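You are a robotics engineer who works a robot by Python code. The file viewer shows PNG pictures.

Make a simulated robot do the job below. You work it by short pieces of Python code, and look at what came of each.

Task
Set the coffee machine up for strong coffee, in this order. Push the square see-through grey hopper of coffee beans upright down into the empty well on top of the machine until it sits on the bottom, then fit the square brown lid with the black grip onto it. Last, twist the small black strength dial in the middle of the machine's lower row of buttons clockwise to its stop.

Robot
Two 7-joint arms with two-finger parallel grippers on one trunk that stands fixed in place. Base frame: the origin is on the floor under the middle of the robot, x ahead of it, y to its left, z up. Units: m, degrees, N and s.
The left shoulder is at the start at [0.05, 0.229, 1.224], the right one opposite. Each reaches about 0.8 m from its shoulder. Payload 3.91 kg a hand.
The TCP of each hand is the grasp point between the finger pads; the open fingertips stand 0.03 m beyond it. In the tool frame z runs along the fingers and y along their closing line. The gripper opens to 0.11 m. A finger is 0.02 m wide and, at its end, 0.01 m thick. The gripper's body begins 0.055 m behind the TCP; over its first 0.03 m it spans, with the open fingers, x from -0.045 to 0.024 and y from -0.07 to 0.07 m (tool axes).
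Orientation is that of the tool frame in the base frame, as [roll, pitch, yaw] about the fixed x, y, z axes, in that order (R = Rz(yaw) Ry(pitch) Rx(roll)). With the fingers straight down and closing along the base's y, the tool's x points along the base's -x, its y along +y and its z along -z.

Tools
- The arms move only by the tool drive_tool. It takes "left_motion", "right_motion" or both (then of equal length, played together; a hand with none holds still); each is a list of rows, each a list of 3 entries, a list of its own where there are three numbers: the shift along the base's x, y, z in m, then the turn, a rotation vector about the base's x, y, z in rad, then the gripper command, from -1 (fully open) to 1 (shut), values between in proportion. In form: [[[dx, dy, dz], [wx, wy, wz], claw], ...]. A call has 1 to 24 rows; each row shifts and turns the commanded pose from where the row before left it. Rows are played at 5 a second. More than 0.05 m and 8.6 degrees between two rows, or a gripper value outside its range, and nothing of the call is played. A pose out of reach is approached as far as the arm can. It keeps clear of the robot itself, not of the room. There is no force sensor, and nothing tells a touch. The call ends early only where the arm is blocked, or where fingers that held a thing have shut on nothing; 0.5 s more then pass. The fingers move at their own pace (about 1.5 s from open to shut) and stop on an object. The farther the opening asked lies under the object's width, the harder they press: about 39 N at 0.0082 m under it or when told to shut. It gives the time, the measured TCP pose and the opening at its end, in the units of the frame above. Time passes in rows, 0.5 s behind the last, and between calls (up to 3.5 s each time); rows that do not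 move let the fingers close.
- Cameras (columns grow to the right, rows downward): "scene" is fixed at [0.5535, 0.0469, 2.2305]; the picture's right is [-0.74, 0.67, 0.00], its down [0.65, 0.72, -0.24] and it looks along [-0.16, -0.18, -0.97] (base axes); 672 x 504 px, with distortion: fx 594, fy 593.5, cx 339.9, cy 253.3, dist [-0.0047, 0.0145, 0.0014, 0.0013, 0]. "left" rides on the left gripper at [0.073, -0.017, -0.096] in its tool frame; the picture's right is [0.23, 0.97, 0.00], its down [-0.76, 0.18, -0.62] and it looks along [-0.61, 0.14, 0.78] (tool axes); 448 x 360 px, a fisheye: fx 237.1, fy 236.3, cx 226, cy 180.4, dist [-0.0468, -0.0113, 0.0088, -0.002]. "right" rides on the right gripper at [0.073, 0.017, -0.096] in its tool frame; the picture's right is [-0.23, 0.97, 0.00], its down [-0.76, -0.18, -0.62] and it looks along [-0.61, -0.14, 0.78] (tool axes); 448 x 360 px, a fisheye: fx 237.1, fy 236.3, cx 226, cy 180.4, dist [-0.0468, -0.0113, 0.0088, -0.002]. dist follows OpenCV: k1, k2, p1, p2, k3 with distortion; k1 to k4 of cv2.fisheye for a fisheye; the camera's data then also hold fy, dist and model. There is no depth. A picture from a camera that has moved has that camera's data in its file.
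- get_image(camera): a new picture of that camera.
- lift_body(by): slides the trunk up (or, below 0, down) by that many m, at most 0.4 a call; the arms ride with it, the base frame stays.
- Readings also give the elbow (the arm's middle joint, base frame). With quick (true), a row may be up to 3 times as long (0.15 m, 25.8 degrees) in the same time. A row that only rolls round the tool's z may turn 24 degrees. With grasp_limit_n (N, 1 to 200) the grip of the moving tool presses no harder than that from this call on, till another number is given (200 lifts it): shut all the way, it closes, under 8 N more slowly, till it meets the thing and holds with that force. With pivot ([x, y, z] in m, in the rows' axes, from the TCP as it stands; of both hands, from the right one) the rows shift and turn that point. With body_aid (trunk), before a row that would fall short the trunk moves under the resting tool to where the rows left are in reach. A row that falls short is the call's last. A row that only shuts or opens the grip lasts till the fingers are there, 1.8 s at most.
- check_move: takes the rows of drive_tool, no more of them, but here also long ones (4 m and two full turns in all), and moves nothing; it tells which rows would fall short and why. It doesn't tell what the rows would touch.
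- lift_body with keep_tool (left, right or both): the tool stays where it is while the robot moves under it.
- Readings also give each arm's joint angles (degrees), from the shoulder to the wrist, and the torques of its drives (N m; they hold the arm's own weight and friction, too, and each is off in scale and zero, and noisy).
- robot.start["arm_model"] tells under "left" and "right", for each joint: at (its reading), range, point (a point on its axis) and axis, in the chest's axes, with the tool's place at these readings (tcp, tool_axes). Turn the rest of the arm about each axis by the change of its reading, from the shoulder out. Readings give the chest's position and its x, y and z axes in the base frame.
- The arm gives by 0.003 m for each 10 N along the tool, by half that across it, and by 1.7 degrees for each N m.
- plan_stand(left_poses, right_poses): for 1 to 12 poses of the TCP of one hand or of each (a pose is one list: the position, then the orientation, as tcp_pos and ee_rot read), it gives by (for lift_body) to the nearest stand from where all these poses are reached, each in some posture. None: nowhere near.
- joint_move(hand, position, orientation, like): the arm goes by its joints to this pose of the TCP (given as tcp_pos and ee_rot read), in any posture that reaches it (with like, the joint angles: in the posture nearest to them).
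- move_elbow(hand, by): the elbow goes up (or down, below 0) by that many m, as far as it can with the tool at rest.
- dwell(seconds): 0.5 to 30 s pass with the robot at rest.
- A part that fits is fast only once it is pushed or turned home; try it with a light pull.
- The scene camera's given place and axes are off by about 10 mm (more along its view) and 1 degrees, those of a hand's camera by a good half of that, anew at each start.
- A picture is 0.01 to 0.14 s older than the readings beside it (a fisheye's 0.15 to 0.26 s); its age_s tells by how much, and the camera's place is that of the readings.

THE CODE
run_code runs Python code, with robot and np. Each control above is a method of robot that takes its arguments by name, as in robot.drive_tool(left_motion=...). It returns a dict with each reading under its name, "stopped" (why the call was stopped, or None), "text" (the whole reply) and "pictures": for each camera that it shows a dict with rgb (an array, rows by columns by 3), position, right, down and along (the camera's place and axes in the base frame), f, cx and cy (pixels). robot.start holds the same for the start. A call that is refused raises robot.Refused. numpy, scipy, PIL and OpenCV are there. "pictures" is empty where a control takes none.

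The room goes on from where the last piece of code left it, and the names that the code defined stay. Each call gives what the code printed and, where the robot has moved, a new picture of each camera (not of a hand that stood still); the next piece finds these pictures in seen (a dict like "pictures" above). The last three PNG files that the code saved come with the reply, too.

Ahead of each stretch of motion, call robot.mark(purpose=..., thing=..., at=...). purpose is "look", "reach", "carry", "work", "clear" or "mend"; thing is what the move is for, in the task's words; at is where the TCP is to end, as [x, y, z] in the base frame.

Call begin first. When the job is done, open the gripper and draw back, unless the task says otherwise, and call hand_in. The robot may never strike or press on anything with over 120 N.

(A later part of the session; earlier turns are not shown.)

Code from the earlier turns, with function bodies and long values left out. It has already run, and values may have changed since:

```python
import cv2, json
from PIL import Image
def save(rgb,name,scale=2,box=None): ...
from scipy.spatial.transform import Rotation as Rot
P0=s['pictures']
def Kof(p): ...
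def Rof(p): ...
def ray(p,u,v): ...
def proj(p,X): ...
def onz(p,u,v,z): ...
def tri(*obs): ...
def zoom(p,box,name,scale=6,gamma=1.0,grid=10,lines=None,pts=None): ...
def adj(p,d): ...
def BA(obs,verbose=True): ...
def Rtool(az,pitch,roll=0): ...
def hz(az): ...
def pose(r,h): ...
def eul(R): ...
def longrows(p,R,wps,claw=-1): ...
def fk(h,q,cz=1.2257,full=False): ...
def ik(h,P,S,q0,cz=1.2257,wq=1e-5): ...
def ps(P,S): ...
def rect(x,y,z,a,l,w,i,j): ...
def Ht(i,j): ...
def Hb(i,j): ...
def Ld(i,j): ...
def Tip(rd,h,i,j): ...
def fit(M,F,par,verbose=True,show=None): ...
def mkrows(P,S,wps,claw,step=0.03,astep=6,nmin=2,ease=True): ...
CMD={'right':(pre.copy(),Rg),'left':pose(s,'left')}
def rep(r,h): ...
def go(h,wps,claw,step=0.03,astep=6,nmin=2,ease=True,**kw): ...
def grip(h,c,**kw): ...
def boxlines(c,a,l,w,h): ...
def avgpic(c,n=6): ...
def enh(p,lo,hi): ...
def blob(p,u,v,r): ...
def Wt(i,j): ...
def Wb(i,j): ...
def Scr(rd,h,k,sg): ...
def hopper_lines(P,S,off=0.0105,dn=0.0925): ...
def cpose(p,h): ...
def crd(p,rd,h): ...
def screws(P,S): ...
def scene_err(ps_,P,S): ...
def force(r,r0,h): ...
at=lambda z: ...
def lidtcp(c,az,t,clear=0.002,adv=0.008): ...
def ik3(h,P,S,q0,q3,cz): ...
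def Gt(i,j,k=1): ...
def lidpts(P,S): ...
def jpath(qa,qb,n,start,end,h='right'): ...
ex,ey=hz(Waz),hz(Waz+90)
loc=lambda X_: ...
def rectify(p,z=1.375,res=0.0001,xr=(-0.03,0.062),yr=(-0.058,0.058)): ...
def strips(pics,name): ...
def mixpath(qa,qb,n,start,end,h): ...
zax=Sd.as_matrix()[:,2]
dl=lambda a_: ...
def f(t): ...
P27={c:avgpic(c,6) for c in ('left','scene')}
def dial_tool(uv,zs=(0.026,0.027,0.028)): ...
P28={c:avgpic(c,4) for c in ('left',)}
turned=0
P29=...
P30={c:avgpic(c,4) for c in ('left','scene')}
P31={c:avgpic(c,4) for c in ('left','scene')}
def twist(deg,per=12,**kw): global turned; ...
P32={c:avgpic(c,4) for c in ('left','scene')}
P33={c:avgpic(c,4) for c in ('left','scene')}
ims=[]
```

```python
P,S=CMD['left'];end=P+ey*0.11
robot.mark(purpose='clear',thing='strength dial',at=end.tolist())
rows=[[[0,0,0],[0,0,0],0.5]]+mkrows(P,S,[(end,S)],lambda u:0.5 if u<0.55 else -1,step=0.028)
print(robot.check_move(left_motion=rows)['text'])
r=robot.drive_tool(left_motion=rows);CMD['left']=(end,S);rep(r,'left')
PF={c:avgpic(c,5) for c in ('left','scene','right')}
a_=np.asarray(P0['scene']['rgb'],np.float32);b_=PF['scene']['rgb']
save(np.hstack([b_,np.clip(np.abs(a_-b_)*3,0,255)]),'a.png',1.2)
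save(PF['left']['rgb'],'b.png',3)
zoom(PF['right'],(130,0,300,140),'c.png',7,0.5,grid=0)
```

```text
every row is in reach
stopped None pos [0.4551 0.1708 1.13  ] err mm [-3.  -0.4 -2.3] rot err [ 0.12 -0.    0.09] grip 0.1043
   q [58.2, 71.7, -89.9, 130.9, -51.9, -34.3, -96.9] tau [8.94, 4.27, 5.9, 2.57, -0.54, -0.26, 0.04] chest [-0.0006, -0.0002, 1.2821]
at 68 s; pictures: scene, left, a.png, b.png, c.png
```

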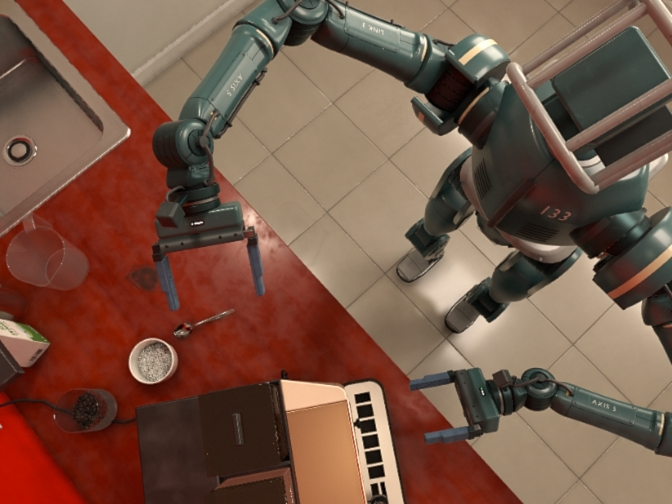

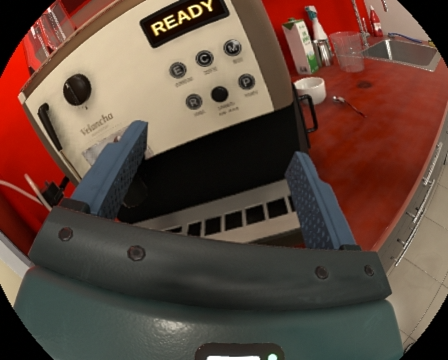

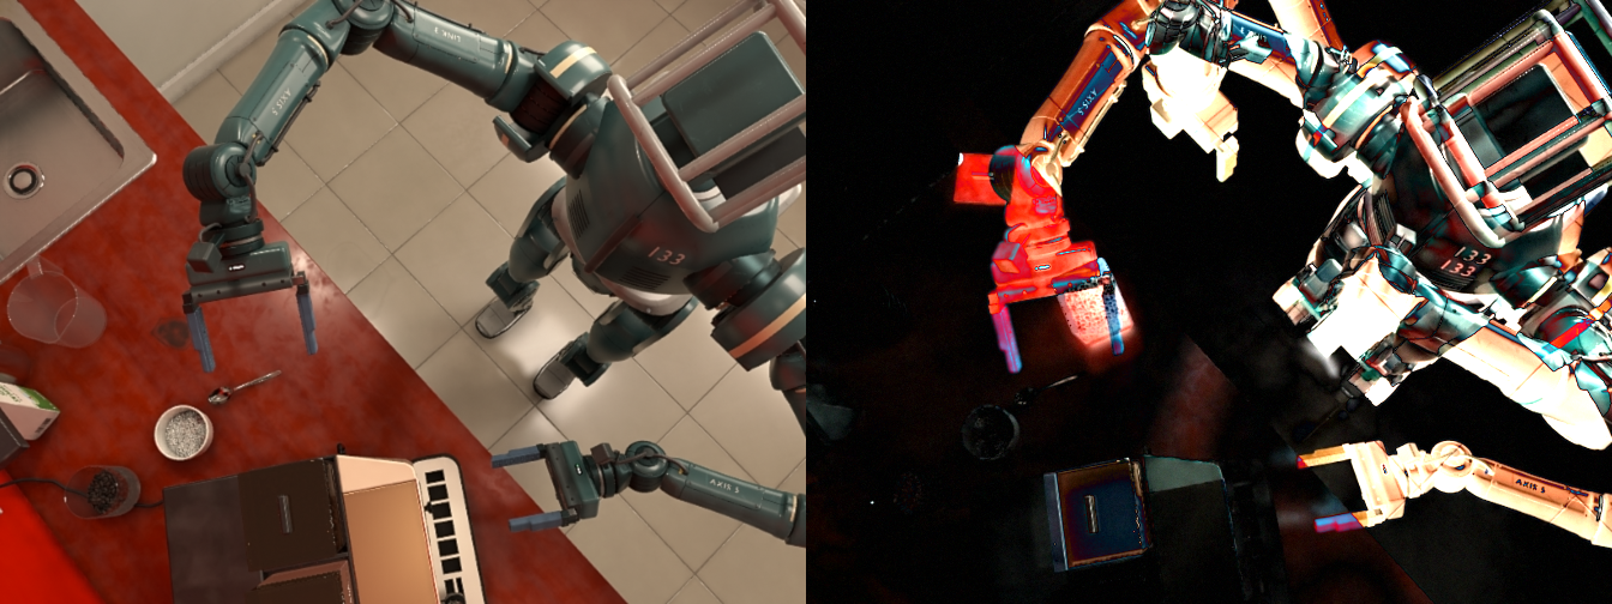

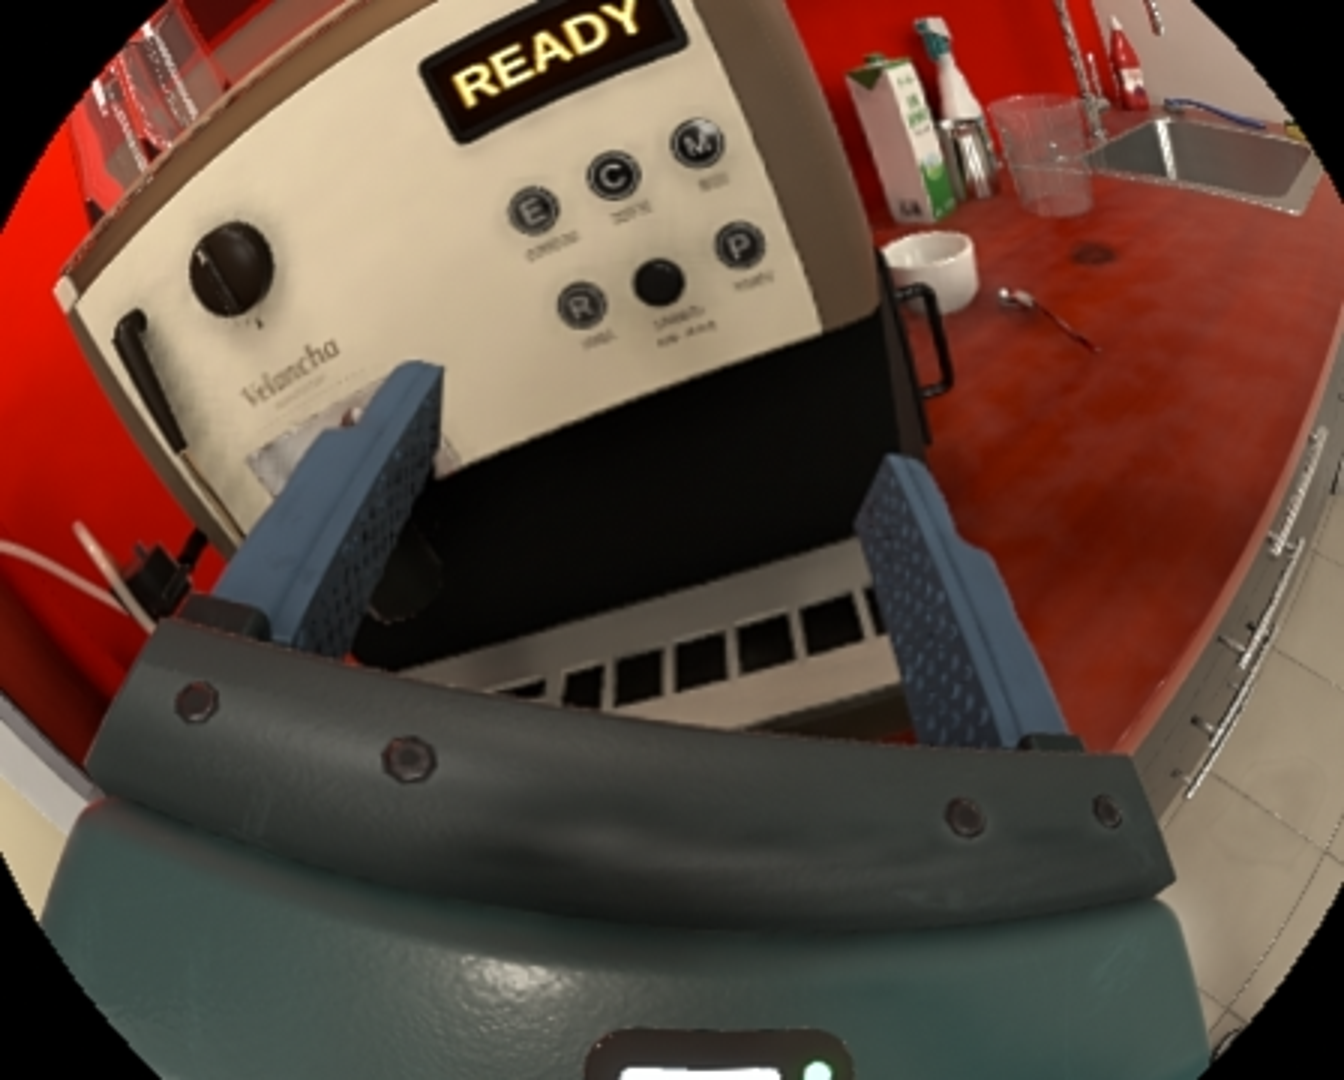

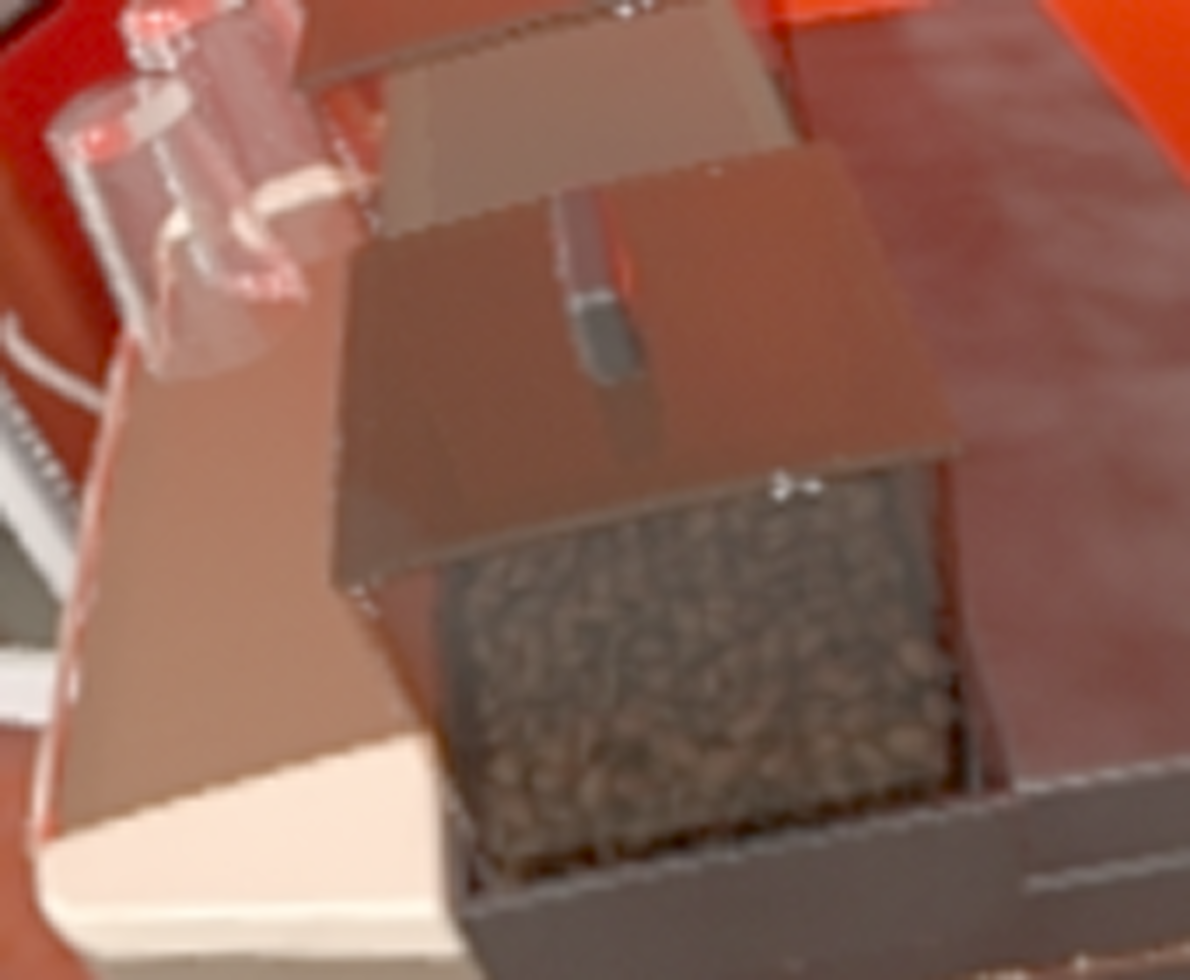

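Request:
hand_in()

```text
Handed in.
```

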